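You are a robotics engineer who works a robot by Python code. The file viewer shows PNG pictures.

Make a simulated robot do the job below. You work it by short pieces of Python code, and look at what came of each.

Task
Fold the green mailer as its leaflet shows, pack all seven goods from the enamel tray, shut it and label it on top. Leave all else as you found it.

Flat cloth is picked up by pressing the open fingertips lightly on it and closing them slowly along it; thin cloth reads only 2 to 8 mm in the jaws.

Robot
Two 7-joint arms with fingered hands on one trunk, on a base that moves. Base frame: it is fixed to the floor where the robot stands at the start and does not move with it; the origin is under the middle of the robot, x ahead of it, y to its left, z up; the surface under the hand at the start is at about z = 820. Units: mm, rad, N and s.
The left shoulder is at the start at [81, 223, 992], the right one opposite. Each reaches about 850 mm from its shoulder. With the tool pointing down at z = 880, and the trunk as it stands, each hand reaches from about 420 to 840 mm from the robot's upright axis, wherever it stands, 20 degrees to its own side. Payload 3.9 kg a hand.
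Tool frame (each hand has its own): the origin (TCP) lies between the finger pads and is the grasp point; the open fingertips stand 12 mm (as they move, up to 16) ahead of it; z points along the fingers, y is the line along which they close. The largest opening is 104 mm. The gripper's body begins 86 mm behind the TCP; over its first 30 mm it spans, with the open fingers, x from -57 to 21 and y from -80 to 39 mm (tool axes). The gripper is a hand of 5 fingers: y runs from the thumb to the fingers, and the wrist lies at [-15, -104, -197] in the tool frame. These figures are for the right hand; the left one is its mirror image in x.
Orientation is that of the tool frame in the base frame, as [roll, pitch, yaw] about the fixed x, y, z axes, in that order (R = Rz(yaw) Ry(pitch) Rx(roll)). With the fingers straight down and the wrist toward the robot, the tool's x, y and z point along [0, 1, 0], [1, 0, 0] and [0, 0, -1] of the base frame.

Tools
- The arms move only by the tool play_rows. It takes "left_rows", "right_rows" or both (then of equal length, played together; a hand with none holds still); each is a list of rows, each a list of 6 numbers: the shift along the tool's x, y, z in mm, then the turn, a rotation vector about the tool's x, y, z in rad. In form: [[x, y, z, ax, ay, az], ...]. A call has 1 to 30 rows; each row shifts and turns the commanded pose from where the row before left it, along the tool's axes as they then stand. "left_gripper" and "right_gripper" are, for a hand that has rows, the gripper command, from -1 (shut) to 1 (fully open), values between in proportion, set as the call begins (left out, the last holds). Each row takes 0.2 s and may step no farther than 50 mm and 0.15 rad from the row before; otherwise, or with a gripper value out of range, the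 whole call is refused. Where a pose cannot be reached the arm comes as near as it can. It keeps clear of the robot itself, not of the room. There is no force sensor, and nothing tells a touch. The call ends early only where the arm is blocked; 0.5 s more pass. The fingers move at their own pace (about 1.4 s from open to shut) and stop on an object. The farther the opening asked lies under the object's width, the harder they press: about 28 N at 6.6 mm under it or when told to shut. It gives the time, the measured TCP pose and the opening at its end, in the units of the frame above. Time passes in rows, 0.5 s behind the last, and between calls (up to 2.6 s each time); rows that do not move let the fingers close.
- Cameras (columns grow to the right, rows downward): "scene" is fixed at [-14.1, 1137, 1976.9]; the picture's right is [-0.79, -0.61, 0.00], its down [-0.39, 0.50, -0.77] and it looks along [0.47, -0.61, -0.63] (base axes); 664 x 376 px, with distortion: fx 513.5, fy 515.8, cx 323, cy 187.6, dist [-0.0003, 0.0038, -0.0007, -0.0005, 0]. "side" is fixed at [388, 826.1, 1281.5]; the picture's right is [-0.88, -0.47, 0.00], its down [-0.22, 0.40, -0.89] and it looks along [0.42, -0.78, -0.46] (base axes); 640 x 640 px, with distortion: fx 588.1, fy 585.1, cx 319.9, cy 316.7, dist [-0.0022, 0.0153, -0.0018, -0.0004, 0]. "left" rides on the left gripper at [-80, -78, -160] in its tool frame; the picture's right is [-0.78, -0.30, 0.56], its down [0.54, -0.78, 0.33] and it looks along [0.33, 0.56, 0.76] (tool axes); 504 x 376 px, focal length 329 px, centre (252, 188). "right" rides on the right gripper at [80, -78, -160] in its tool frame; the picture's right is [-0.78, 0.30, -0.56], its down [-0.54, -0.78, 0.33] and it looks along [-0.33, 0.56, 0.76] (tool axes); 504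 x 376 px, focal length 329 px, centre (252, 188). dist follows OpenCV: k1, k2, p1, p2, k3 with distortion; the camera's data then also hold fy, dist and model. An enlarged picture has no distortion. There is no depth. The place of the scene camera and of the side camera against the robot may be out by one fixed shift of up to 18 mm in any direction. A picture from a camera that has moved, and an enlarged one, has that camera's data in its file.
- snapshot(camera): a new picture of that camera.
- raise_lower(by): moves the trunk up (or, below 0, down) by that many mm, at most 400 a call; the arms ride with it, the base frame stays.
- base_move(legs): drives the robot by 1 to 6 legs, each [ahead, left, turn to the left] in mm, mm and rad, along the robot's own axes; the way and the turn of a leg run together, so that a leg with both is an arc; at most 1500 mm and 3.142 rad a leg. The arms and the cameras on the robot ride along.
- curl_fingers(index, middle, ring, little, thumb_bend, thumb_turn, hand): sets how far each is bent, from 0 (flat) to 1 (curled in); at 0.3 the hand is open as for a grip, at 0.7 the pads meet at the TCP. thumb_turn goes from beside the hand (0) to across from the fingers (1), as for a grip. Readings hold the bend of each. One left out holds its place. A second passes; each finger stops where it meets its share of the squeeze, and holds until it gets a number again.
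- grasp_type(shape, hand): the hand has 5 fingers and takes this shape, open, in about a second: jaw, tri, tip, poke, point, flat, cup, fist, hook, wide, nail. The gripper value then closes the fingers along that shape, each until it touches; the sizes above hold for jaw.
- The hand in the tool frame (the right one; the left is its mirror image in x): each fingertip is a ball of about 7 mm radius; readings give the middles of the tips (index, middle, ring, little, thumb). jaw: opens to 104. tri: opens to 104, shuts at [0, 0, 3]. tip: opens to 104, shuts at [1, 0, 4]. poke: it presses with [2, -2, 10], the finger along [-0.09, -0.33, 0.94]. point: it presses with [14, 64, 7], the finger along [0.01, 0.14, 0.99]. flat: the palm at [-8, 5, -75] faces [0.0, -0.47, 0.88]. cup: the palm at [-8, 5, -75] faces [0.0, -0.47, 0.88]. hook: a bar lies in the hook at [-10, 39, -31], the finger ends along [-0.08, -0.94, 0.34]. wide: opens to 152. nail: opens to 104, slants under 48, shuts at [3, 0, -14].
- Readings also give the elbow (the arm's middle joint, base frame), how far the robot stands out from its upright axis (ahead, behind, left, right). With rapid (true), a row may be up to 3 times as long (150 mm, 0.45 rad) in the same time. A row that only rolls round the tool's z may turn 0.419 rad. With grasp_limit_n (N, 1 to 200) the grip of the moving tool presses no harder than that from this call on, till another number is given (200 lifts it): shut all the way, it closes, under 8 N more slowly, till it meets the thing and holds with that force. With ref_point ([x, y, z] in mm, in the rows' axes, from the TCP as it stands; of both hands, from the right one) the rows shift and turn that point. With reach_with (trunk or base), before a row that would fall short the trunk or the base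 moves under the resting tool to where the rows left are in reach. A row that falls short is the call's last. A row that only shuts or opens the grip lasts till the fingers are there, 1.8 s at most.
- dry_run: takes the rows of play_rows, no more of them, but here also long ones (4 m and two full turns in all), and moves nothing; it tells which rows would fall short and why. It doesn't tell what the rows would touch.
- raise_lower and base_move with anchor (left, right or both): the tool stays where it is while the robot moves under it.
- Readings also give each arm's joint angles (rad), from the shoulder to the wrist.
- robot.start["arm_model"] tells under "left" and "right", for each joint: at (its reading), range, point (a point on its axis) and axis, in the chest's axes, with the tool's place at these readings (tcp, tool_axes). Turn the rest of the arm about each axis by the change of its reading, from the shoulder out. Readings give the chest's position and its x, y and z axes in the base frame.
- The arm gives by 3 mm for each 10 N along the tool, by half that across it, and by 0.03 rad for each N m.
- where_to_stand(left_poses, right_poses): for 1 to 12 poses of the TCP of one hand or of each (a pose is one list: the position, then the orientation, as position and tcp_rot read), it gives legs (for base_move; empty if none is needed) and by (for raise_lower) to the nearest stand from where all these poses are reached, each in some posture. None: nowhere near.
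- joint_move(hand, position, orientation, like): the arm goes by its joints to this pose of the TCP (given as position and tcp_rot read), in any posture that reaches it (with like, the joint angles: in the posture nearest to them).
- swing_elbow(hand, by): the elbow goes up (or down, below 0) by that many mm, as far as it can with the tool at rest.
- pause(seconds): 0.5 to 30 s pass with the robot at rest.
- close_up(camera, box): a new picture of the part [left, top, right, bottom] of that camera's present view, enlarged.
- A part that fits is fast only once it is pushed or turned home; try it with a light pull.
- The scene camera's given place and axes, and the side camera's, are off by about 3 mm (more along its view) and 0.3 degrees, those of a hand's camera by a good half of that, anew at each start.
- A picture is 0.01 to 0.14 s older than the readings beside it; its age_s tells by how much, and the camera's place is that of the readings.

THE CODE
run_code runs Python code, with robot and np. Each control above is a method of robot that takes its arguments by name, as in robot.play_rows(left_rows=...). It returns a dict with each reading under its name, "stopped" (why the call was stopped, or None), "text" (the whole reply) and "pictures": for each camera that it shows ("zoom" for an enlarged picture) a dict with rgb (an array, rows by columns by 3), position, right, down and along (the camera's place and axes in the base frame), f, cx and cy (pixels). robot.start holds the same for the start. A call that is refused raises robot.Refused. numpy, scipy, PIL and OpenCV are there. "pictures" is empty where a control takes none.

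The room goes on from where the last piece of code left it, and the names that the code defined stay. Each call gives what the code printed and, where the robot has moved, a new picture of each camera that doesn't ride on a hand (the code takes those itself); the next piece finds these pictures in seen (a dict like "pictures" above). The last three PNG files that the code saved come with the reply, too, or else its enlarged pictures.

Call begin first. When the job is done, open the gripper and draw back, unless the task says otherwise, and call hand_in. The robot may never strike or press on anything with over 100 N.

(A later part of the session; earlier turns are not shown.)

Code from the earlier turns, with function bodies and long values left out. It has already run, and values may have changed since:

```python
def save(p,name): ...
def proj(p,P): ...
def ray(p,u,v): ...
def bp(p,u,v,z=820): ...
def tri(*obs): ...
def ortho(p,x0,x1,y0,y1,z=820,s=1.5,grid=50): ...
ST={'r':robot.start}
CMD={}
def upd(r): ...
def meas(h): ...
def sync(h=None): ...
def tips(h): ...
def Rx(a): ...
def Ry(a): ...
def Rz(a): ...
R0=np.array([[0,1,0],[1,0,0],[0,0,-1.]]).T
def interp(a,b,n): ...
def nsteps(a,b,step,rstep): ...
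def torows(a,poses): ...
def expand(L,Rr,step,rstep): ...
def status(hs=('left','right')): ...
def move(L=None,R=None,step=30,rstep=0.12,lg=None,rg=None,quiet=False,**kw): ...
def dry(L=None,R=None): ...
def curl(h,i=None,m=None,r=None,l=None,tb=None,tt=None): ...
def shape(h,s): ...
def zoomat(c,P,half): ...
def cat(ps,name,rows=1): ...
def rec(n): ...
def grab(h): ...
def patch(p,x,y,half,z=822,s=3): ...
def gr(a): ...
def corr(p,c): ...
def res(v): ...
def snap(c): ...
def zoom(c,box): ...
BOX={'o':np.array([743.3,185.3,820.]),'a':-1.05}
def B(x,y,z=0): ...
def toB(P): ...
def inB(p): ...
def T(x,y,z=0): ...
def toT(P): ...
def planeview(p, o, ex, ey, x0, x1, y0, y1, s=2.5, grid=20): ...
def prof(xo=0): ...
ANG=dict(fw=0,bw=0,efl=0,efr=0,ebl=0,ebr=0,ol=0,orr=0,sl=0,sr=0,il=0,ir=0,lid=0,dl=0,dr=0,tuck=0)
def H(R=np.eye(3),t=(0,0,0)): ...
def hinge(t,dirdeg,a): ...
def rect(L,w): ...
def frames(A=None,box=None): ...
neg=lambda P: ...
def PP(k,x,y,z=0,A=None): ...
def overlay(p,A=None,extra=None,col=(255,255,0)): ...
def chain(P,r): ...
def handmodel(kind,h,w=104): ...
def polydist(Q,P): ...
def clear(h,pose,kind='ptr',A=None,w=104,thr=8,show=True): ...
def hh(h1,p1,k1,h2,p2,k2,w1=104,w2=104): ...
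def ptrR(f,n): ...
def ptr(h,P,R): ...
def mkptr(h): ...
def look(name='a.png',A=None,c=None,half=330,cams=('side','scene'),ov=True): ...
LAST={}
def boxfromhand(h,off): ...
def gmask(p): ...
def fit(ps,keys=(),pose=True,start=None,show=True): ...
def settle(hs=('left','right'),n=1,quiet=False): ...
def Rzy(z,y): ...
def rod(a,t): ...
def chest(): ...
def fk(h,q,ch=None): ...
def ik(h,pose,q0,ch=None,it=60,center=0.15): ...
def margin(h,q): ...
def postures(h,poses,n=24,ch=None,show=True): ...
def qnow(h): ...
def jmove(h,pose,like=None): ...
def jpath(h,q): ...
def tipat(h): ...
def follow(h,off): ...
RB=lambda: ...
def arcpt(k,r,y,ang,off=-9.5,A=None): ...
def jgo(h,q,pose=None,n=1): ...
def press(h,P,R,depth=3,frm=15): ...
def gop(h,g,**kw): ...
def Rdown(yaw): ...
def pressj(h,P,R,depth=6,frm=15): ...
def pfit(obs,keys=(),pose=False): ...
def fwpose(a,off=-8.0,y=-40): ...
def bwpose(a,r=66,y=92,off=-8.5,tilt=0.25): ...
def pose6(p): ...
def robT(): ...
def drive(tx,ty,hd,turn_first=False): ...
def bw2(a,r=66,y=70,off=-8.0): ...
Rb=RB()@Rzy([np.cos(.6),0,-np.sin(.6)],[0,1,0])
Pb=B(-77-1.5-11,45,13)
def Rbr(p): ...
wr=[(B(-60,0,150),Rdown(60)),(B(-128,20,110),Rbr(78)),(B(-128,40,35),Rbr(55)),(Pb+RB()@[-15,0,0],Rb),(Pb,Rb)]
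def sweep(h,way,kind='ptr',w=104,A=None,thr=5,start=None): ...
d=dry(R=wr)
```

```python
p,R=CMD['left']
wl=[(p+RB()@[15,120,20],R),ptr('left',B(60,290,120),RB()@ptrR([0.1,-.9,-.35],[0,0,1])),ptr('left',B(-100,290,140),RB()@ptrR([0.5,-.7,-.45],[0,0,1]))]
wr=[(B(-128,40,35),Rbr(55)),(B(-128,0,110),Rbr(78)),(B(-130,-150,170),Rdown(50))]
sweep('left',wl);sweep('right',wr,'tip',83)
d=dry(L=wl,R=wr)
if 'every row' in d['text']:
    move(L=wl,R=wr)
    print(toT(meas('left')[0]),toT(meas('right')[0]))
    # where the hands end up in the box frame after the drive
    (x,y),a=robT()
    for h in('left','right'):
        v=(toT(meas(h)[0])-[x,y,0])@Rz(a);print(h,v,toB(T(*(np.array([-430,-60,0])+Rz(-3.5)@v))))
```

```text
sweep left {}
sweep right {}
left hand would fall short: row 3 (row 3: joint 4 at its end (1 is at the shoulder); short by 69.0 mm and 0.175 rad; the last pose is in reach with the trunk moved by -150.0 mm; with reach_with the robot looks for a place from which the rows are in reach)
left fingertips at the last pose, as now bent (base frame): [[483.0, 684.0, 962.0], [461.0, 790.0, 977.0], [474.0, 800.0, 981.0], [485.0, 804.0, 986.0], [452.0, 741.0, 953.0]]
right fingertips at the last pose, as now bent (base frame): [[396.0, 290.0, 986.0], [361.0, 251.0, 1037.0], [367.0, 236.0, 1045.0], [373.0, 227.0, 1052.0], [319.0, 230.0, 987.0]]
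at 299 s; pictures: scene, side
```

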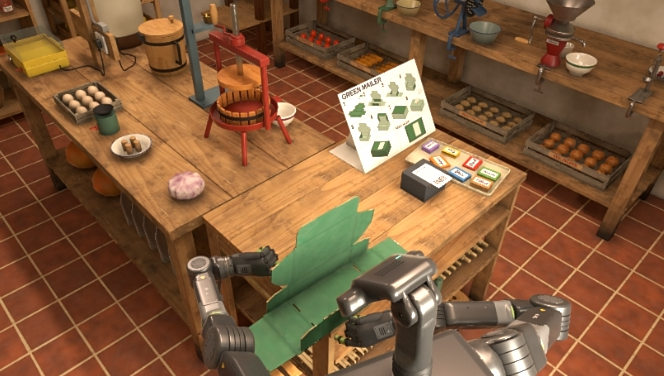

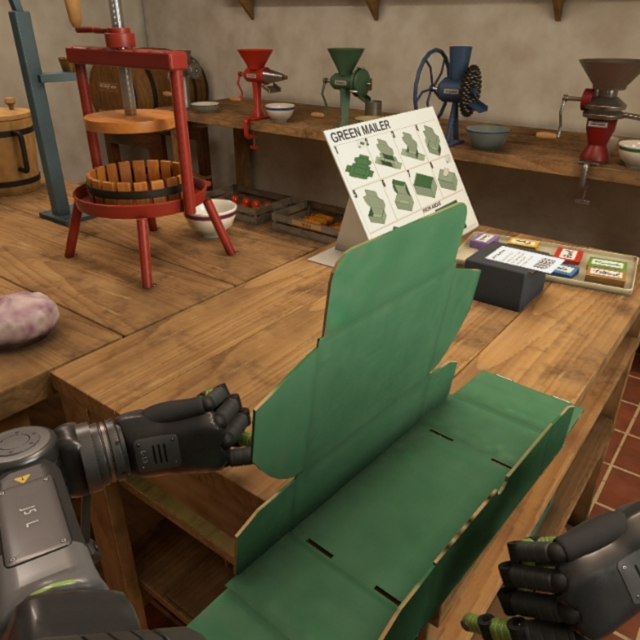

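```python
wl=wl[:2];wr=[(B(-128,40,35),Rbr(55)),(B(-128,0,110),Rbr(78)),(B(-200,-220,170),Rdown(30))]
d=dry(L=wl,R=wr)
def predict(tx,ty,hd,kinds=('ptr','tip'),ws=(104,83),turn_first=True):
    (x,y),a=robT()
    for h,k,w in zip(('left','right'),kinds,ws):
        p,R=CMD[h];v=(toT(p)-[x,y,0])@Rz(a)
        f=lambda X,Y,A_:(T(*(np.array([X,Y,0])+Rz(A_)@v)),Rz(A_-a)@R)
        way=[f(x,y,t) for t in np.linspace(a,hd,4)[1:]]+[f(tx,ty,hd)] if turn_first else [f(tx,ty,a)]+[f(tx,ty,t) for t in np.linspace(a,hd,4)[1:]]
        w_=sweep(h,way,k,w,thr=25);print(h,'ends',toB(way[-1][0]).round())
        if w_: return False
    return True
if 'every row' in d['text']:
    move(L=wl,R=wr)
    if predict(-425,-60,-3.5): drive(-425,-60,-3.5,True)
gop('right',1);shape('right','jaw');robot.pause(seconds=1);gop('right',-1)
look('a.png',c=B(0,0,80),half=260,cams=('side','scene'))
```

```text
every row is in reach
left fingertips at the last pose, as now bent (base frame): [[639.0, 648.0, 942.0], [672.0, 753.0, 944.0], [688.0, 755.0, 948.0], [700.0, 755.0, 954.0], [639.0, 712.0, 926.0]]
right fingertips at the last pose, as now bent (base frame): [[321.0, 221.0, 986.0], [274.0, 197.0, 1037.0], [275.0, 181.0, 1045.0], [277.0, 170.0, 1052.0], [227.0, 192.0, 987.0]]
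left p [658.7 733.2 888.4] err [-1.8  2.3 -1.7] rerr [-0.004  0.001 -0.005] w 50.7
right p [272.9 206.1 991.8] err [-1.3 -0.5  1.8] rerr [-0.007 -0.004  0.005] w 81.3
sweep left {}
left ends [-54. 313.  70.]
sweep right {}
right ends [-119. -335.  170.]
drive None (array([-424.67043283,  -70.65432385]), np.float64(-3.390479933851946))
at 318 s; pictures: scene, side, a.png
```

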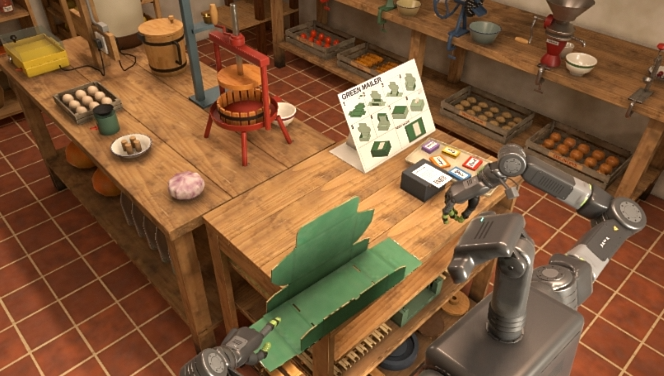

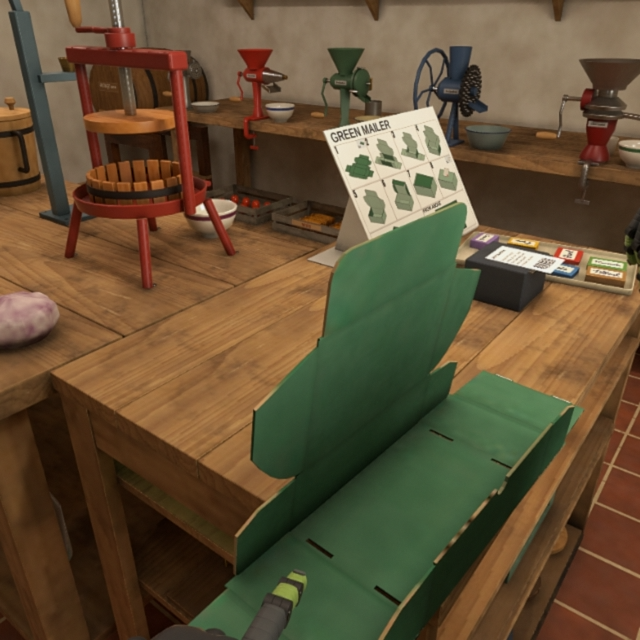

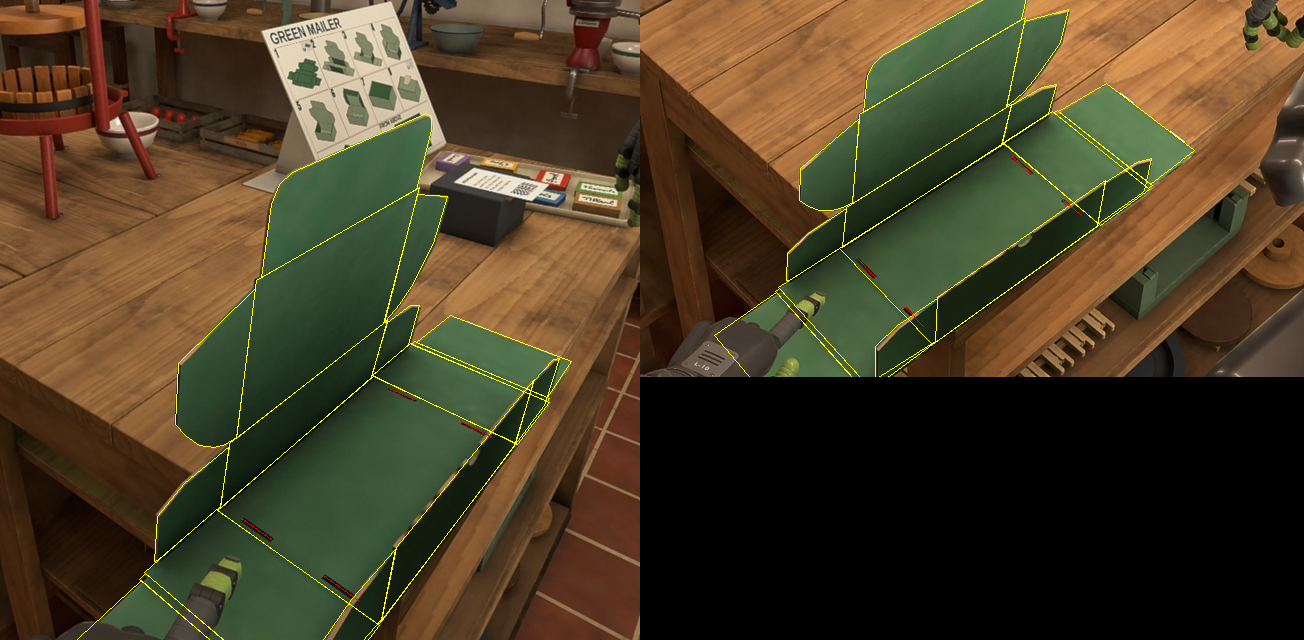

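```python
ANG['lid']=0
Rh=Rdown(60);Ph=B(-12,-25,15.5)
wr=[(B(-60,-200,150),Rh),(B(-12,-60,120),Rh),(Ph+[0,0,30],Rh)]
sweep('right',wr,'jaw',0,thr=12)
Rl=RB()@ptrR([0.5,-0.78,-0.38],[0,0,1])
def bwin(a): return ptr('left',arcpt('bw',66,92,a,+8.5),Rl)
wl=[ptr('left',B(10,150,90),Rl),bwin(108),bwin(85)]
sweep('left',wl[:2],thr=12);clear('left',wl[2],A={'bw':85},thr=12);print(hh('left',wl[1],'ptr','right',(Ph,Rh),'jaw',w2=0))
d=dry(L=wl,R=wr)
if 'every row' in d['text']:
    move(R=wr);pressj('right',Ph,Rh,5.5)
    move(L=wl[:2]);move(L=wl[2:],step=6);move(L=[bwin(108)],step=6)
    ANG['bw']=92;look('a.png',c=B(50,30,100),half=260,cams=('side','scene'));fit([LAST['side'],LAST['scene']],keys=('bw','lid'))
    cat([overlay(LAST[k]) for k in('side','scene')],'a.png')
```

```text
sweep right {('palm', 'lid'): (0, 1), ('fist', 'lid'): (2, 1), ('palm', 'tuck'): (11, 1)}
sweep left {('index', 'bw'): (10, 1)}
    left [(0, 'index', 'bw'), (4, 'fist', 'ebl'), (5, 'index', 'lid'), (7, 'index', 'dl'), (9, 'index', 'ebl')]
83
every row is in reach
left fingertips at the last pose, as now bent (base frame): [[611.0, 452.0, 886.0], [593.0, 560.0, 891.0], [606.0, 569.0, 895.0], [617.0, 574.0, 901.0], [582.0, 509.0, 872.0]]
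right fingertips at the last pose, as now bent (base frame): [[509.0, 374.0, 862.0], [512.0, 351.0, 862.0], [525.0, 341.0, 865.0], [539.0, 333.0, 877.0], [495.0, 350.0, 863.0]]
right p [501.4 356.3 865.4] err [ 1.2  0.4 -0.1] rerr [ 0.002  0.001 -0.   ] w 0.0
right p [501.4 353.4 835.1] err [ 1.2 -2.5  5.1] rerr [ 0.005 -0.003 -0.   ] w 0.0
tips [[-12.1, -18.9, 10.9], [-2.1, -30.4, 12.2], [16.2, -37.6, 15.0], [29.5, -42.1, 26.8], [-11.4, -26.5, 15.2]]
left p [565.6 543.  834. ] err [-1.  1.  1.] rerr [-0.005  0.001 -0.   ] w 50.7
left p [590.4 536.8 837.4] err [-1.4  0.4 -2. ] rerr [-0.005  0.001 -0.001] w 51.0
left p [567.  543.7 831.1] err [ 0.4  1.7 -1.9] rerr [-0.006 -0.001  0.001] w 51.0
box [517.  377.2 820. ] -12.5 T [ 72.9 -93.    0. ] {'bw': 85.9, 'lid': 0.1}
at 330 s; pictures: scene, side, a.png
```

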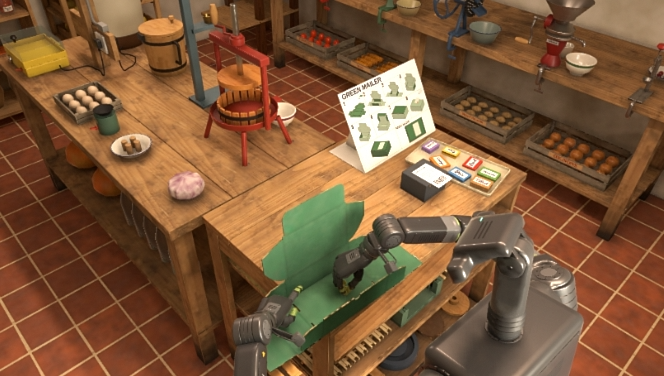

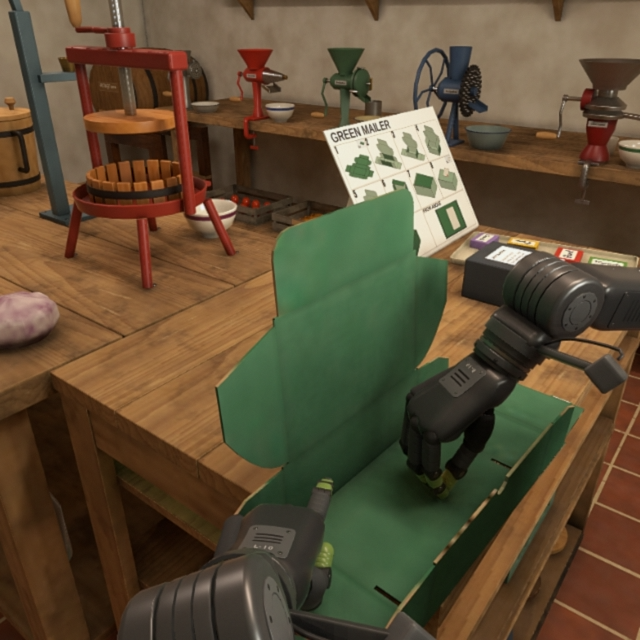

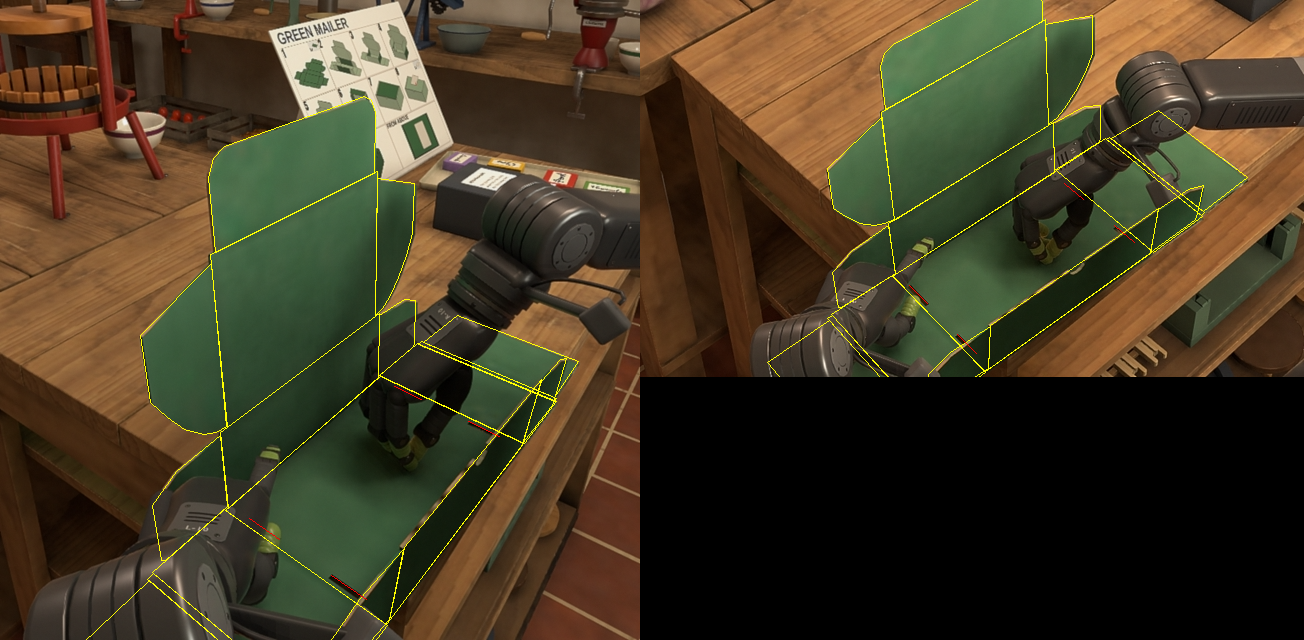

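```python
ANG['lid']=0
EY={'efl':1,'efr':-1,'ebl':-1,'ebr':1}
def earpose(k,e,r=56,z=38,off=-8.0):
    s=1 if k[2]=='l' else -1;h='left' if s>0 else 'right'
    if k[1]=='f': tab=[(0.35,-.85,-.4),(0.25,-.85,-.45),(0.05,-.78,-.62),(-0.15,-.68,-.72)]
    else: tab=[(-0.05,-.92,-.38),(0.0,-.88,-.47),(0.12,-.78,-.62),(0.25,-.65,-.72)]
    f=np.array([np.interp(e,[0,50,100,140],[t[i] for t in tab]) for i in range(3)])*[1,s,1]
    return ptr(h,PP(k,r,EY[k]*z,off,{k:e}),RB()@ptrR(f,[0,0,1]))
for k,A0 in(('efl',{'bw':90}),('ebl',{'efl':90,'bw':90})):
    for e in(0,30,60,90,120,140): print(k,e,hh('left',earpose(k,e),'ptr','right',meas('right'),'jaw',w2=0),end='');clear('left',earpose(k,e),A=dict(A0,**{k:e}),thr=8)
wl=[ptr('left',B(10,215,90),Rl),ptr('left',B(-95,215,70),earpose('efl',0)[1]),earpose('efl',0,off=-18)]
sweep('left',wl,thr=10)
dry(L=wl+[earpose('efl',e) for e in(0,50,100,140)]+[earpose('ebl',e) for e in(0,50,100,140)])
```

```text
efl 0 172    left [(-1, 'index', 'efl')]
efl 30 157    left [(-1, 'index', 'efl')]
efl 60 133    left [(-1, 'index', 'efl')]
efl 90 104    left [(-1, 'index', 'efl')]
efl 120 77    left [(-1, 'index', 'efl')]
efl 140 66    left [(-1, 'index', 'efl')]
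ebl 0 170    left [(3, 'index', 'ebl')]
ebl 30 156    left [(2, 'index', 'ebl')]
ebl 60 133    left [(1, 'index', 'ebl')]
ebl 90 104    left [(-1, 'index', 'ebl')]
ebl 120 77    left [(-2, 'index', 'ebl')]
ebl 140 65    left [(-3, 'index', 'ebl'), (3, 'palm', 'dl'), (6, 'fist', 'dl')]
sweep left {}
every row is in reach
left fingertips at the last pose, as now bent (base frame): [[570.0, 444.0, 861.0], [578.0, 543.0, 908.0], [592.0, 547.0, 914.0], [604.0, 547.0, 919.0], [555.0, 506.0, 873.0]]
at 330 s; pictures: scene, side
```

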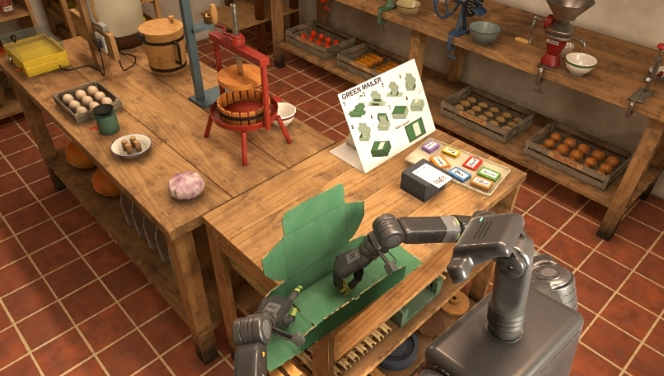

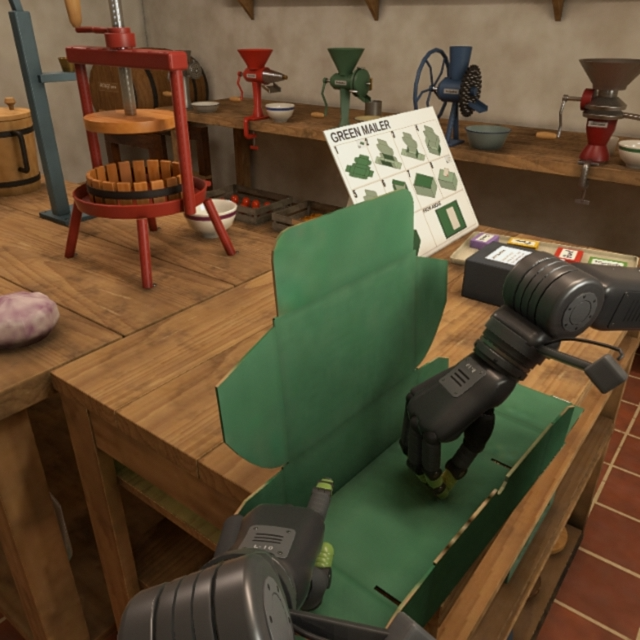

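```python
move(L=wl);settle('left')
move(L=[earpose('efl',e) for e in range(0,61,15)],step=10)
ANG['efl']=58;look('a.png',c=B(-30,100,40),half=170,cams=('side','scene','left'))
move(L=[earpose('efl',e) for e in (75,90,105,120,135)],step=10)
ANG['efl']=134;look('b.png',c=B(-30,100,40),half=170,cams=('side','scene','left'))
move(L=[earpose('efl',e,off=-12) for e in (120,100,80,65)],step=12)
ANG['efl']=90;look('c.png',c=B(-30,100,40),half=170,cams=('side','scene','left'))
```

```text
left p [455.9 653.4 808.8] err [-0.4  0.7 -2.9] rerr [-0.003 -0.003  0.003] w 51.0
left p [455.9 653.1 811.9] err [-0.4  0.4  0.2] rerr [0.001 0.003 0.002] w 51.0
left p [526.1 621.3 826.4] err [ 0.8 -1.   2.4] rerr [ 0.003  0.004 -0.003] w 52.2
left p [551.3 544.5 854.3] err [ 0.7 -4.5  3.9] rerr [-0.004  0.002  0.01 ] w 53.2
left p [527.6 621.9 826.2] err [-0.6 -0.3  0.2] rerr [ 0.004  0.003 -0.003] w 49.6
at 341 s; pictures: scene, side, a.png, b.png, c.png
```

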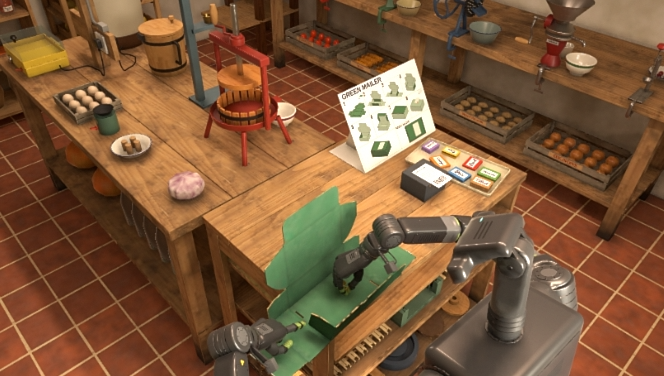

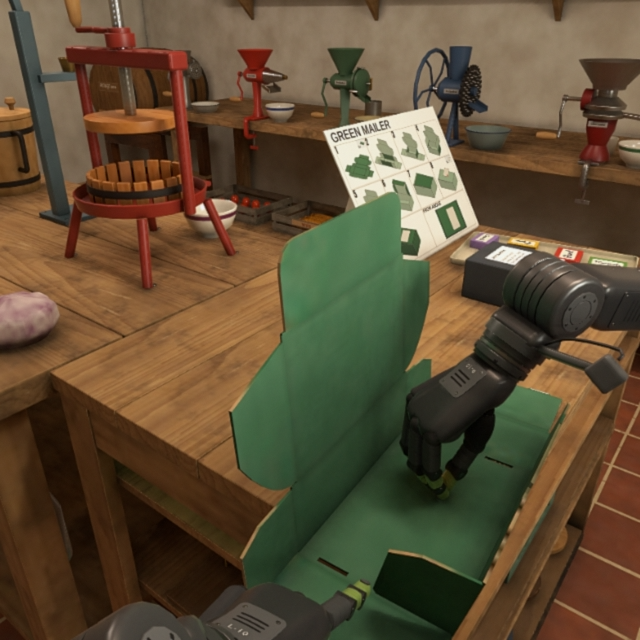

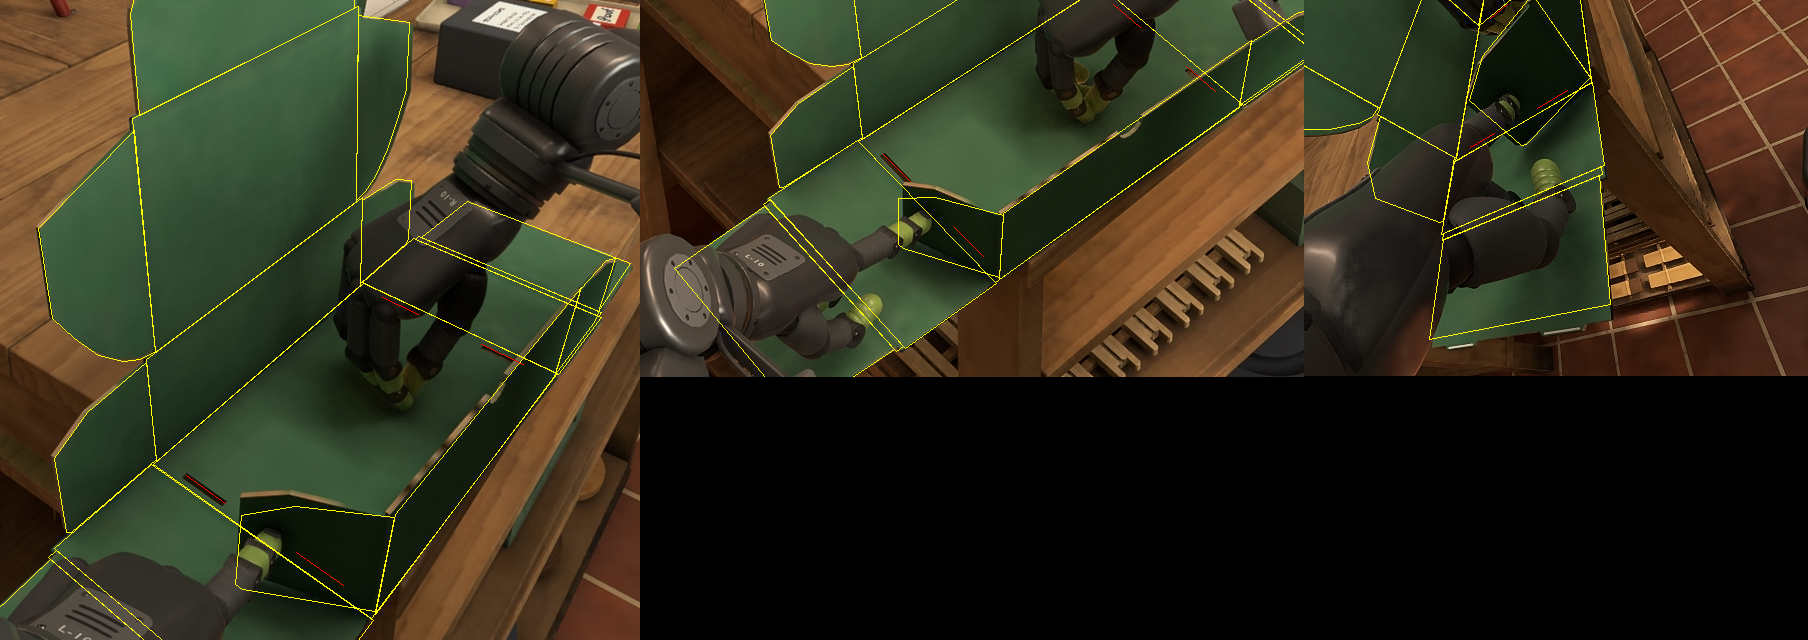

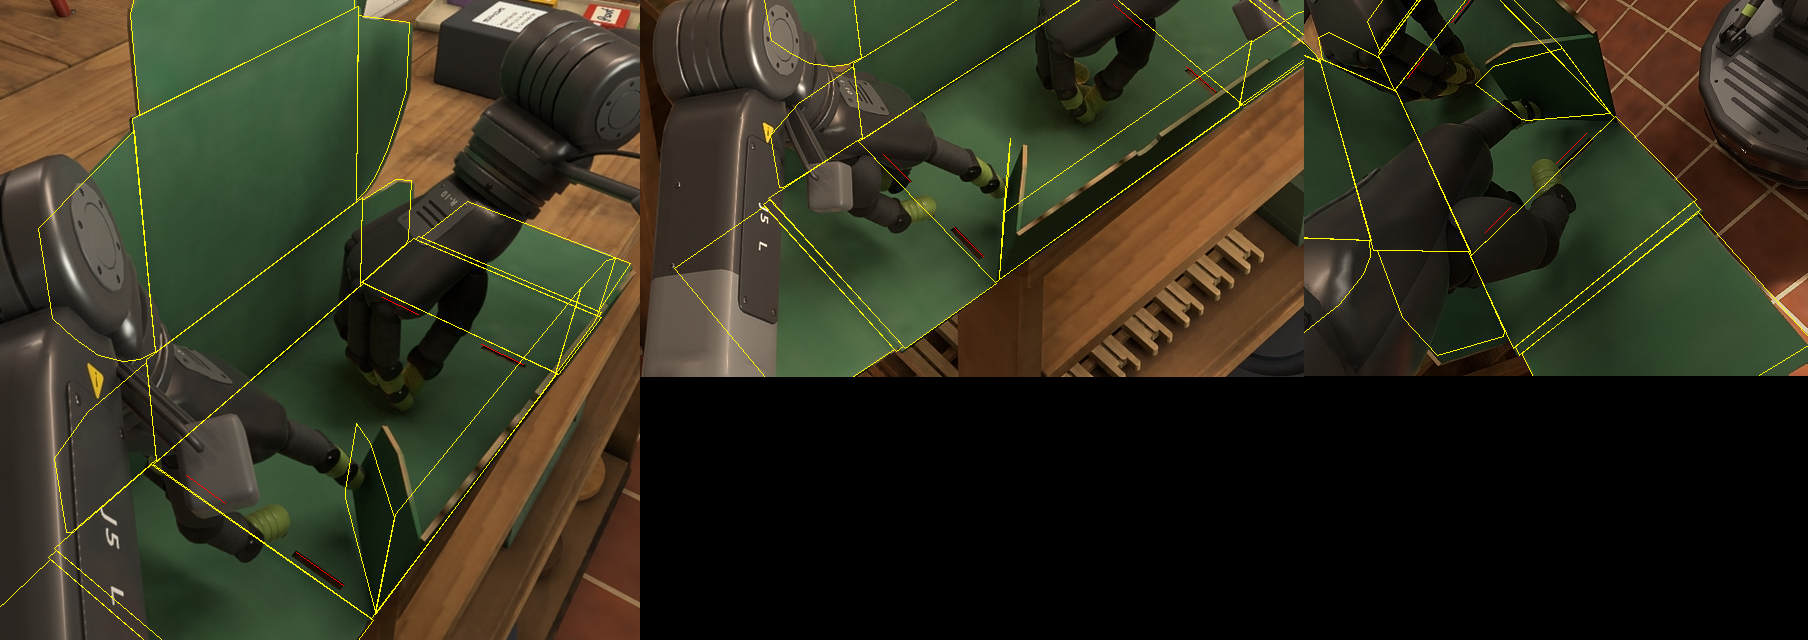

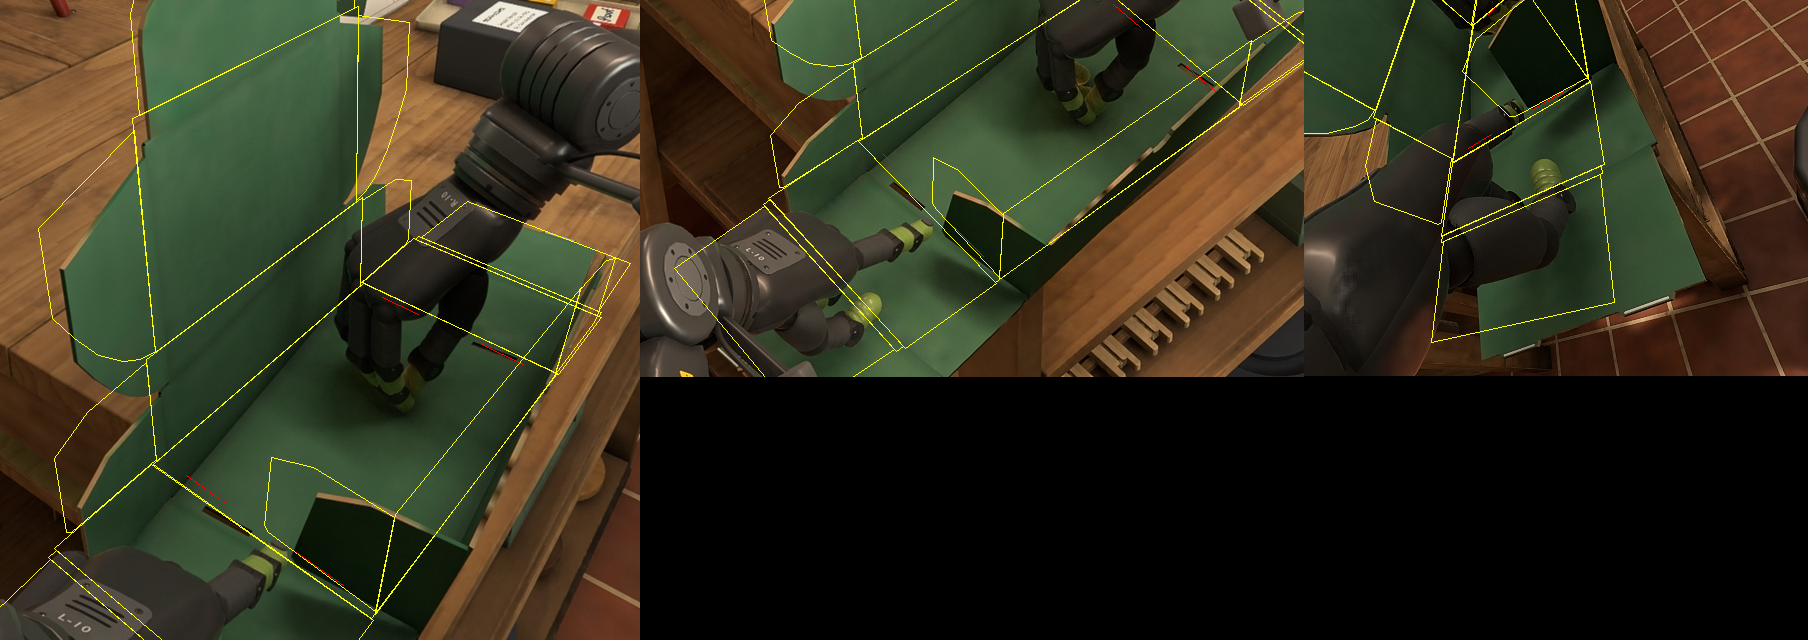

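```python
print(ST['r']['text'])
status()
BOX['a']+=9;ANG.update(fw=75,efl=95)
fit([LAST['side'],LAST['scene']],keys=('bw','lid','fw'))
look('a.png',c=B(0,0,60),half=260,cams=('side','scene','right'));fit([LAST['side'],LAST['scene']],keys=('bw','lid','fw'))
cat([overlay(LAST[k]) for k in('side','scene','right')],'a.png')
cat([LAST[k] for k in('side','scene','right')],'b.png')
```

```text
t: 340.9
left_position: [527.6, 621.9, 826.2]
left_tcp_rot: [3.034, 0.003, 0.004]
left_gripper_width: 49.6
left_shape: fingers
left_bend: [0.0, 1.0, 1.0, 1.0, 0.99, 0.87]
left_fingertips: [[-11.4, 95.4, -21.7], [10.0, -6.7, -57.2], [25.1, -9.4, -62.6], [37.3, -9.1, -67.2], [-17.2, 30.9, -27.2]]
left_joint angles: [0.85, 1.042, -0.637, 1.794, -1.368, 1.281, 2.288]
left_elbow: [308.4, 930.6, 951.9]
right_position: [501.7, 353.4, 834.2]
right_tcp_rot: [3.136, -0.003, 2.401]
right_gripper_width: 0.0
right_shape: jaw
right_bend: [0.7, 0.72, 0.71, 0.71, 0.72, 1.0]
right_fingertips: [[5.7, 6.2, 4.2], [-8.7, 1.2, 2.9], [-28.1, 4.2, 0.1], [-41.9, 7.0, -11.7], [1.3, 0.0, -0.1]]
right_joint angles: [1.286, 0.579, -1.176, 1.85, 1.192, -1.159, 0.131]
right_elbow: [252.9, 34.5, 968.2]
left joints allow a turn about the tool's z of: [5.585, -0.524]
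trunk travel left (down, up): [-197.0, 194.0]
robot x, y, heading: [29.2, 478.0, -0.218]
stands out: [551.0, 416.0, 579.0, 458.0]
chest position: [39.7, 478.2, 1081.1]
chest axes: [[0.9682, -0.2105, -0.1355], [0.2123, 0.9772, -0.001], [0.1326, -0.0278, 0.9908]]
left p [527.6 621.9 826.2] err [-0.6 -0.3  0.2] rerr [ 0.004  0.003 -0.003] w 49.6
right p [501.7 353.4 834.2] err [ 1.5 -2.5  4.2] rerr [ 0.006 -0.002  0.003] w 0.0
box [509.6 382.4 820. ] -4.9 T [ 64.9 -89.1   0. ] {'bw': 86.1, 'lid': -0.5, 'fw': 79.1}
box [509.7 382.8 820. ] -4.9 T [ 64.9 -88.7   0. ] {'bw': 86.2, 'lid': -0.4, 'fw': 79.5}
at 341 s; pictures: a.png, b.png
```

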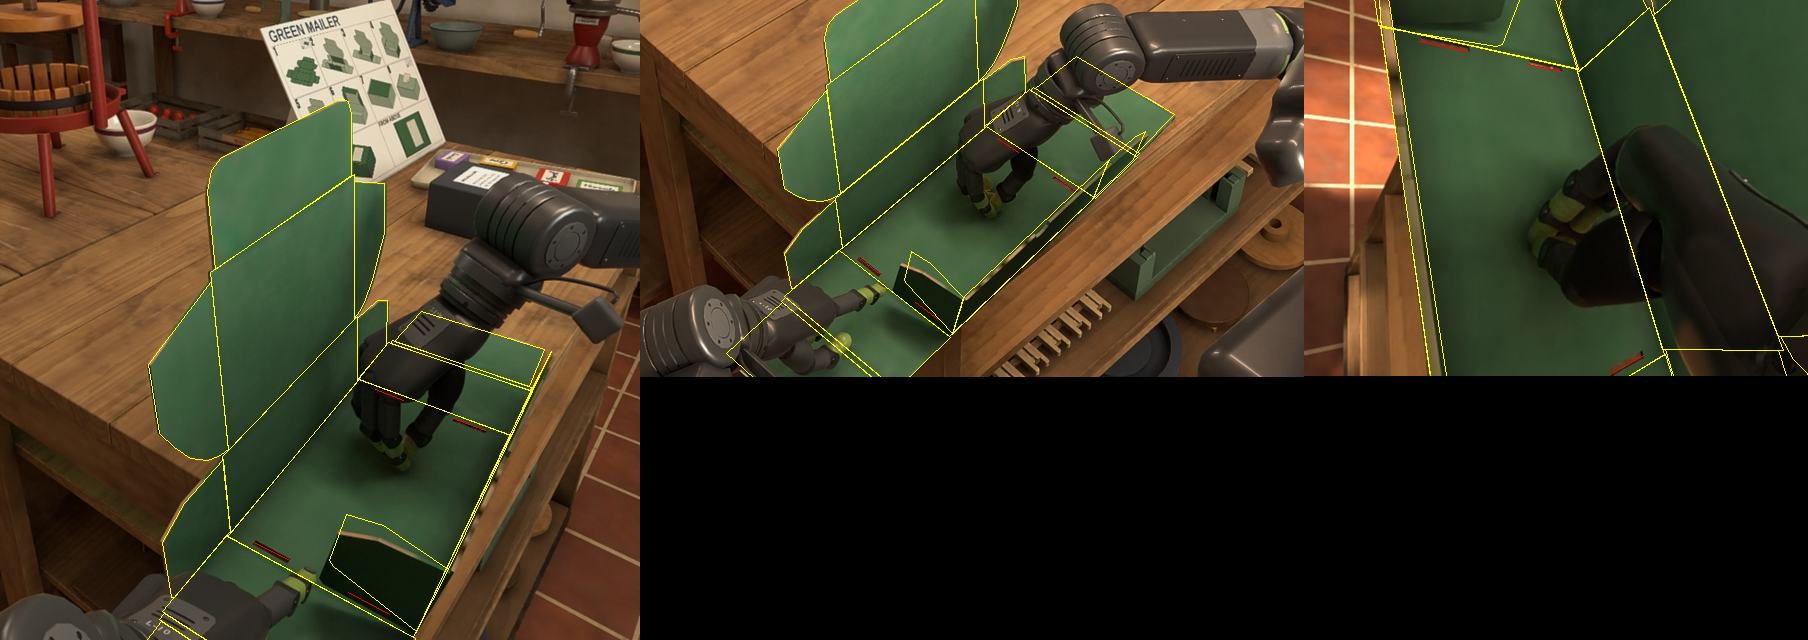

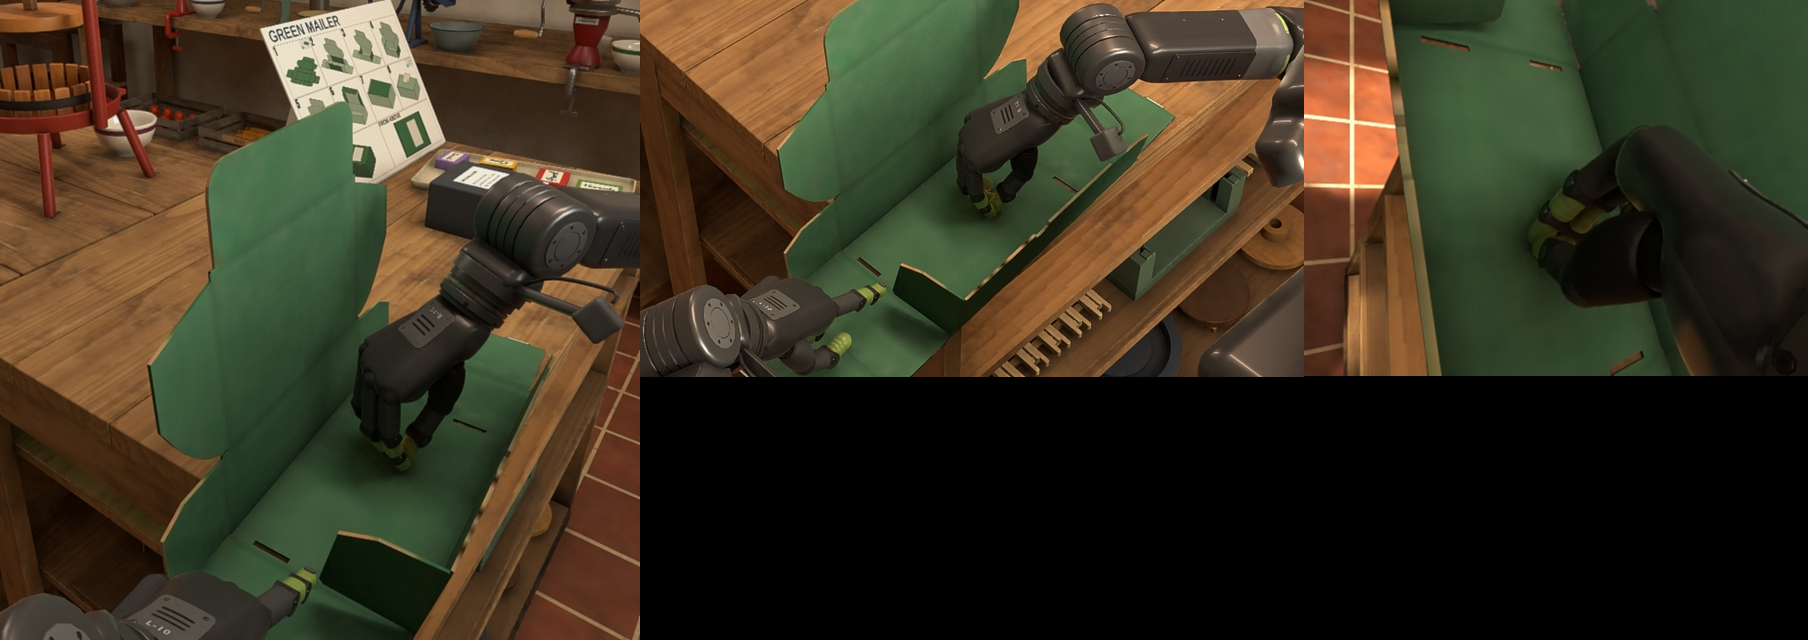

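```python
pfit([(LAST['side'],'fw',(77,-114.5),(451,573)),(LAST['side'],'efl',(72.5,59),(340,532)),(LAST['scene'],'efl',(72.5,59),(901-640,264)),(LAST['scene'],'fw',(77,-114.5),(965-640,299))],('fw','efl'))
def hold(h,x,y,yaw,depth=6,g=0.8,lift=True):
    K=h[0].upper();Rh=Rz(BOX['a']+yaw)@Ry(-0.8)@R0;Ph=B(x,y,13.3)
    if lift: move(**{K:[(CMD[h][0]+[0,0,25],None)]},step=15,quiet=True)
    way=[(Ph+[0,0,22],Rh)]
    move(**{K:way},quiet=True,**{h[0]+'g':g});move(**{K:[(None,None)]*3},quiet=True)
    pressj(h,Ph,Rh,depth);print(ST['r'][h+'_bend'])
clear('right',(B(-8,-40,13),Rdown(75)),'jaw',w=93,thr=15)
hold('right',-8,-40,75)
```

```text
box [509.7 382.8 820. ] -4.9 T [ 64.9 -88.7   0. ] {'fw': 77.5, 'efl': 80.9} res [ 2.9 -3.2 -1.2  0.   0.3 -0.6  1.3 -0.9]
    right [(0, 'fist', 'base'), (0, 'index', 'base'), (1, 'thumb', 'base'), (2, 'fist', 'table'), (2, 'index', 'table'), (3, 'thumb', 'table')]
right p [497.3 343.9 832.8] err [-1.1  0.3  5.5] rerr [ 0.007 -0.005  0.003] w 93.0
tips [[-1.1, 14.7, 10.7], [16.2, 8.9, 10.5], [32.2, 6.2, 13.7], [46.2, 1.6, 30.7], [-23.7, -92.6, 8.7]]
[0.34, 0.35, 0.34, 0.34, 0.34, 0.98]
at 346 s; pictures: scene, side
```

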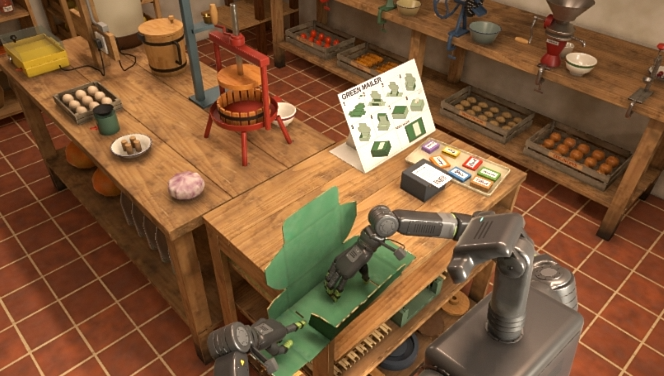

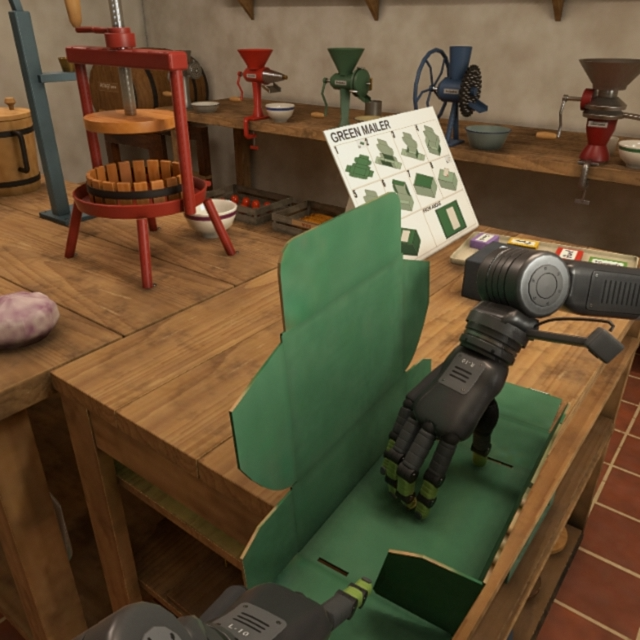

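```python
ANG['lid']=0
way=[earpose('efl',e,z=26) for e in (80,95,110,125,135,143)]
for e,w in zip((80,95,110,125,135,143),way): print(hh('left',w,'ptr','right',meas('right'),'jaw',w2=93),end='');clear('left',w,A={'efl':e},thr=10)
move(L=[earpose('efl',78,z=26,off=-14)]+way,step=8)
ANG['efl']=140;look('a.png',c=B(-30,100,40),half=170,cams=('side','scene','left'))
move(L=[earpose('efl',e,z=28,off=-10) for e in (135,125,110)],step=6)
ANG['efl']=110;look('b.png',c=B(-30,100,40),half=170,cams=('side','scene','left'))
move(L=[earpose('efl',e,z=30,off=-12) for e in (95,80)],step=6)
ANG['efl']=90;look('c.png',c=B(-30,100,40),half=170,cams=('side','scene','left'))
```

```text
104    left [(-1, 'index', 'efl')]
89    left [(-1, 'index', 'efl')]
75    left [(-1, 'index', 'efl')]
64    left [(-1, 'index', 'efl')]
59    left [(-1, 'index', 'efl')]
57    left [(-1, 'index', 'efl')]
left p [513.9 553.  846.6] err [0.3 2.1 1. ] rerr [ 0.004  0.006 -0.001] w 48.3
left p [511.2 585.2 846.1] err [0.5 0.1 4.4] rerr [-0.011  0.005  0.009] w 46.6
left p [494.2 615.2 833.4] err [-0.6 -0.6  1.3] rerr [-0.001  0.003 -0.006] w 50.5
at 355 s; pictures: scene, side, a.png, b.png, c.png
```

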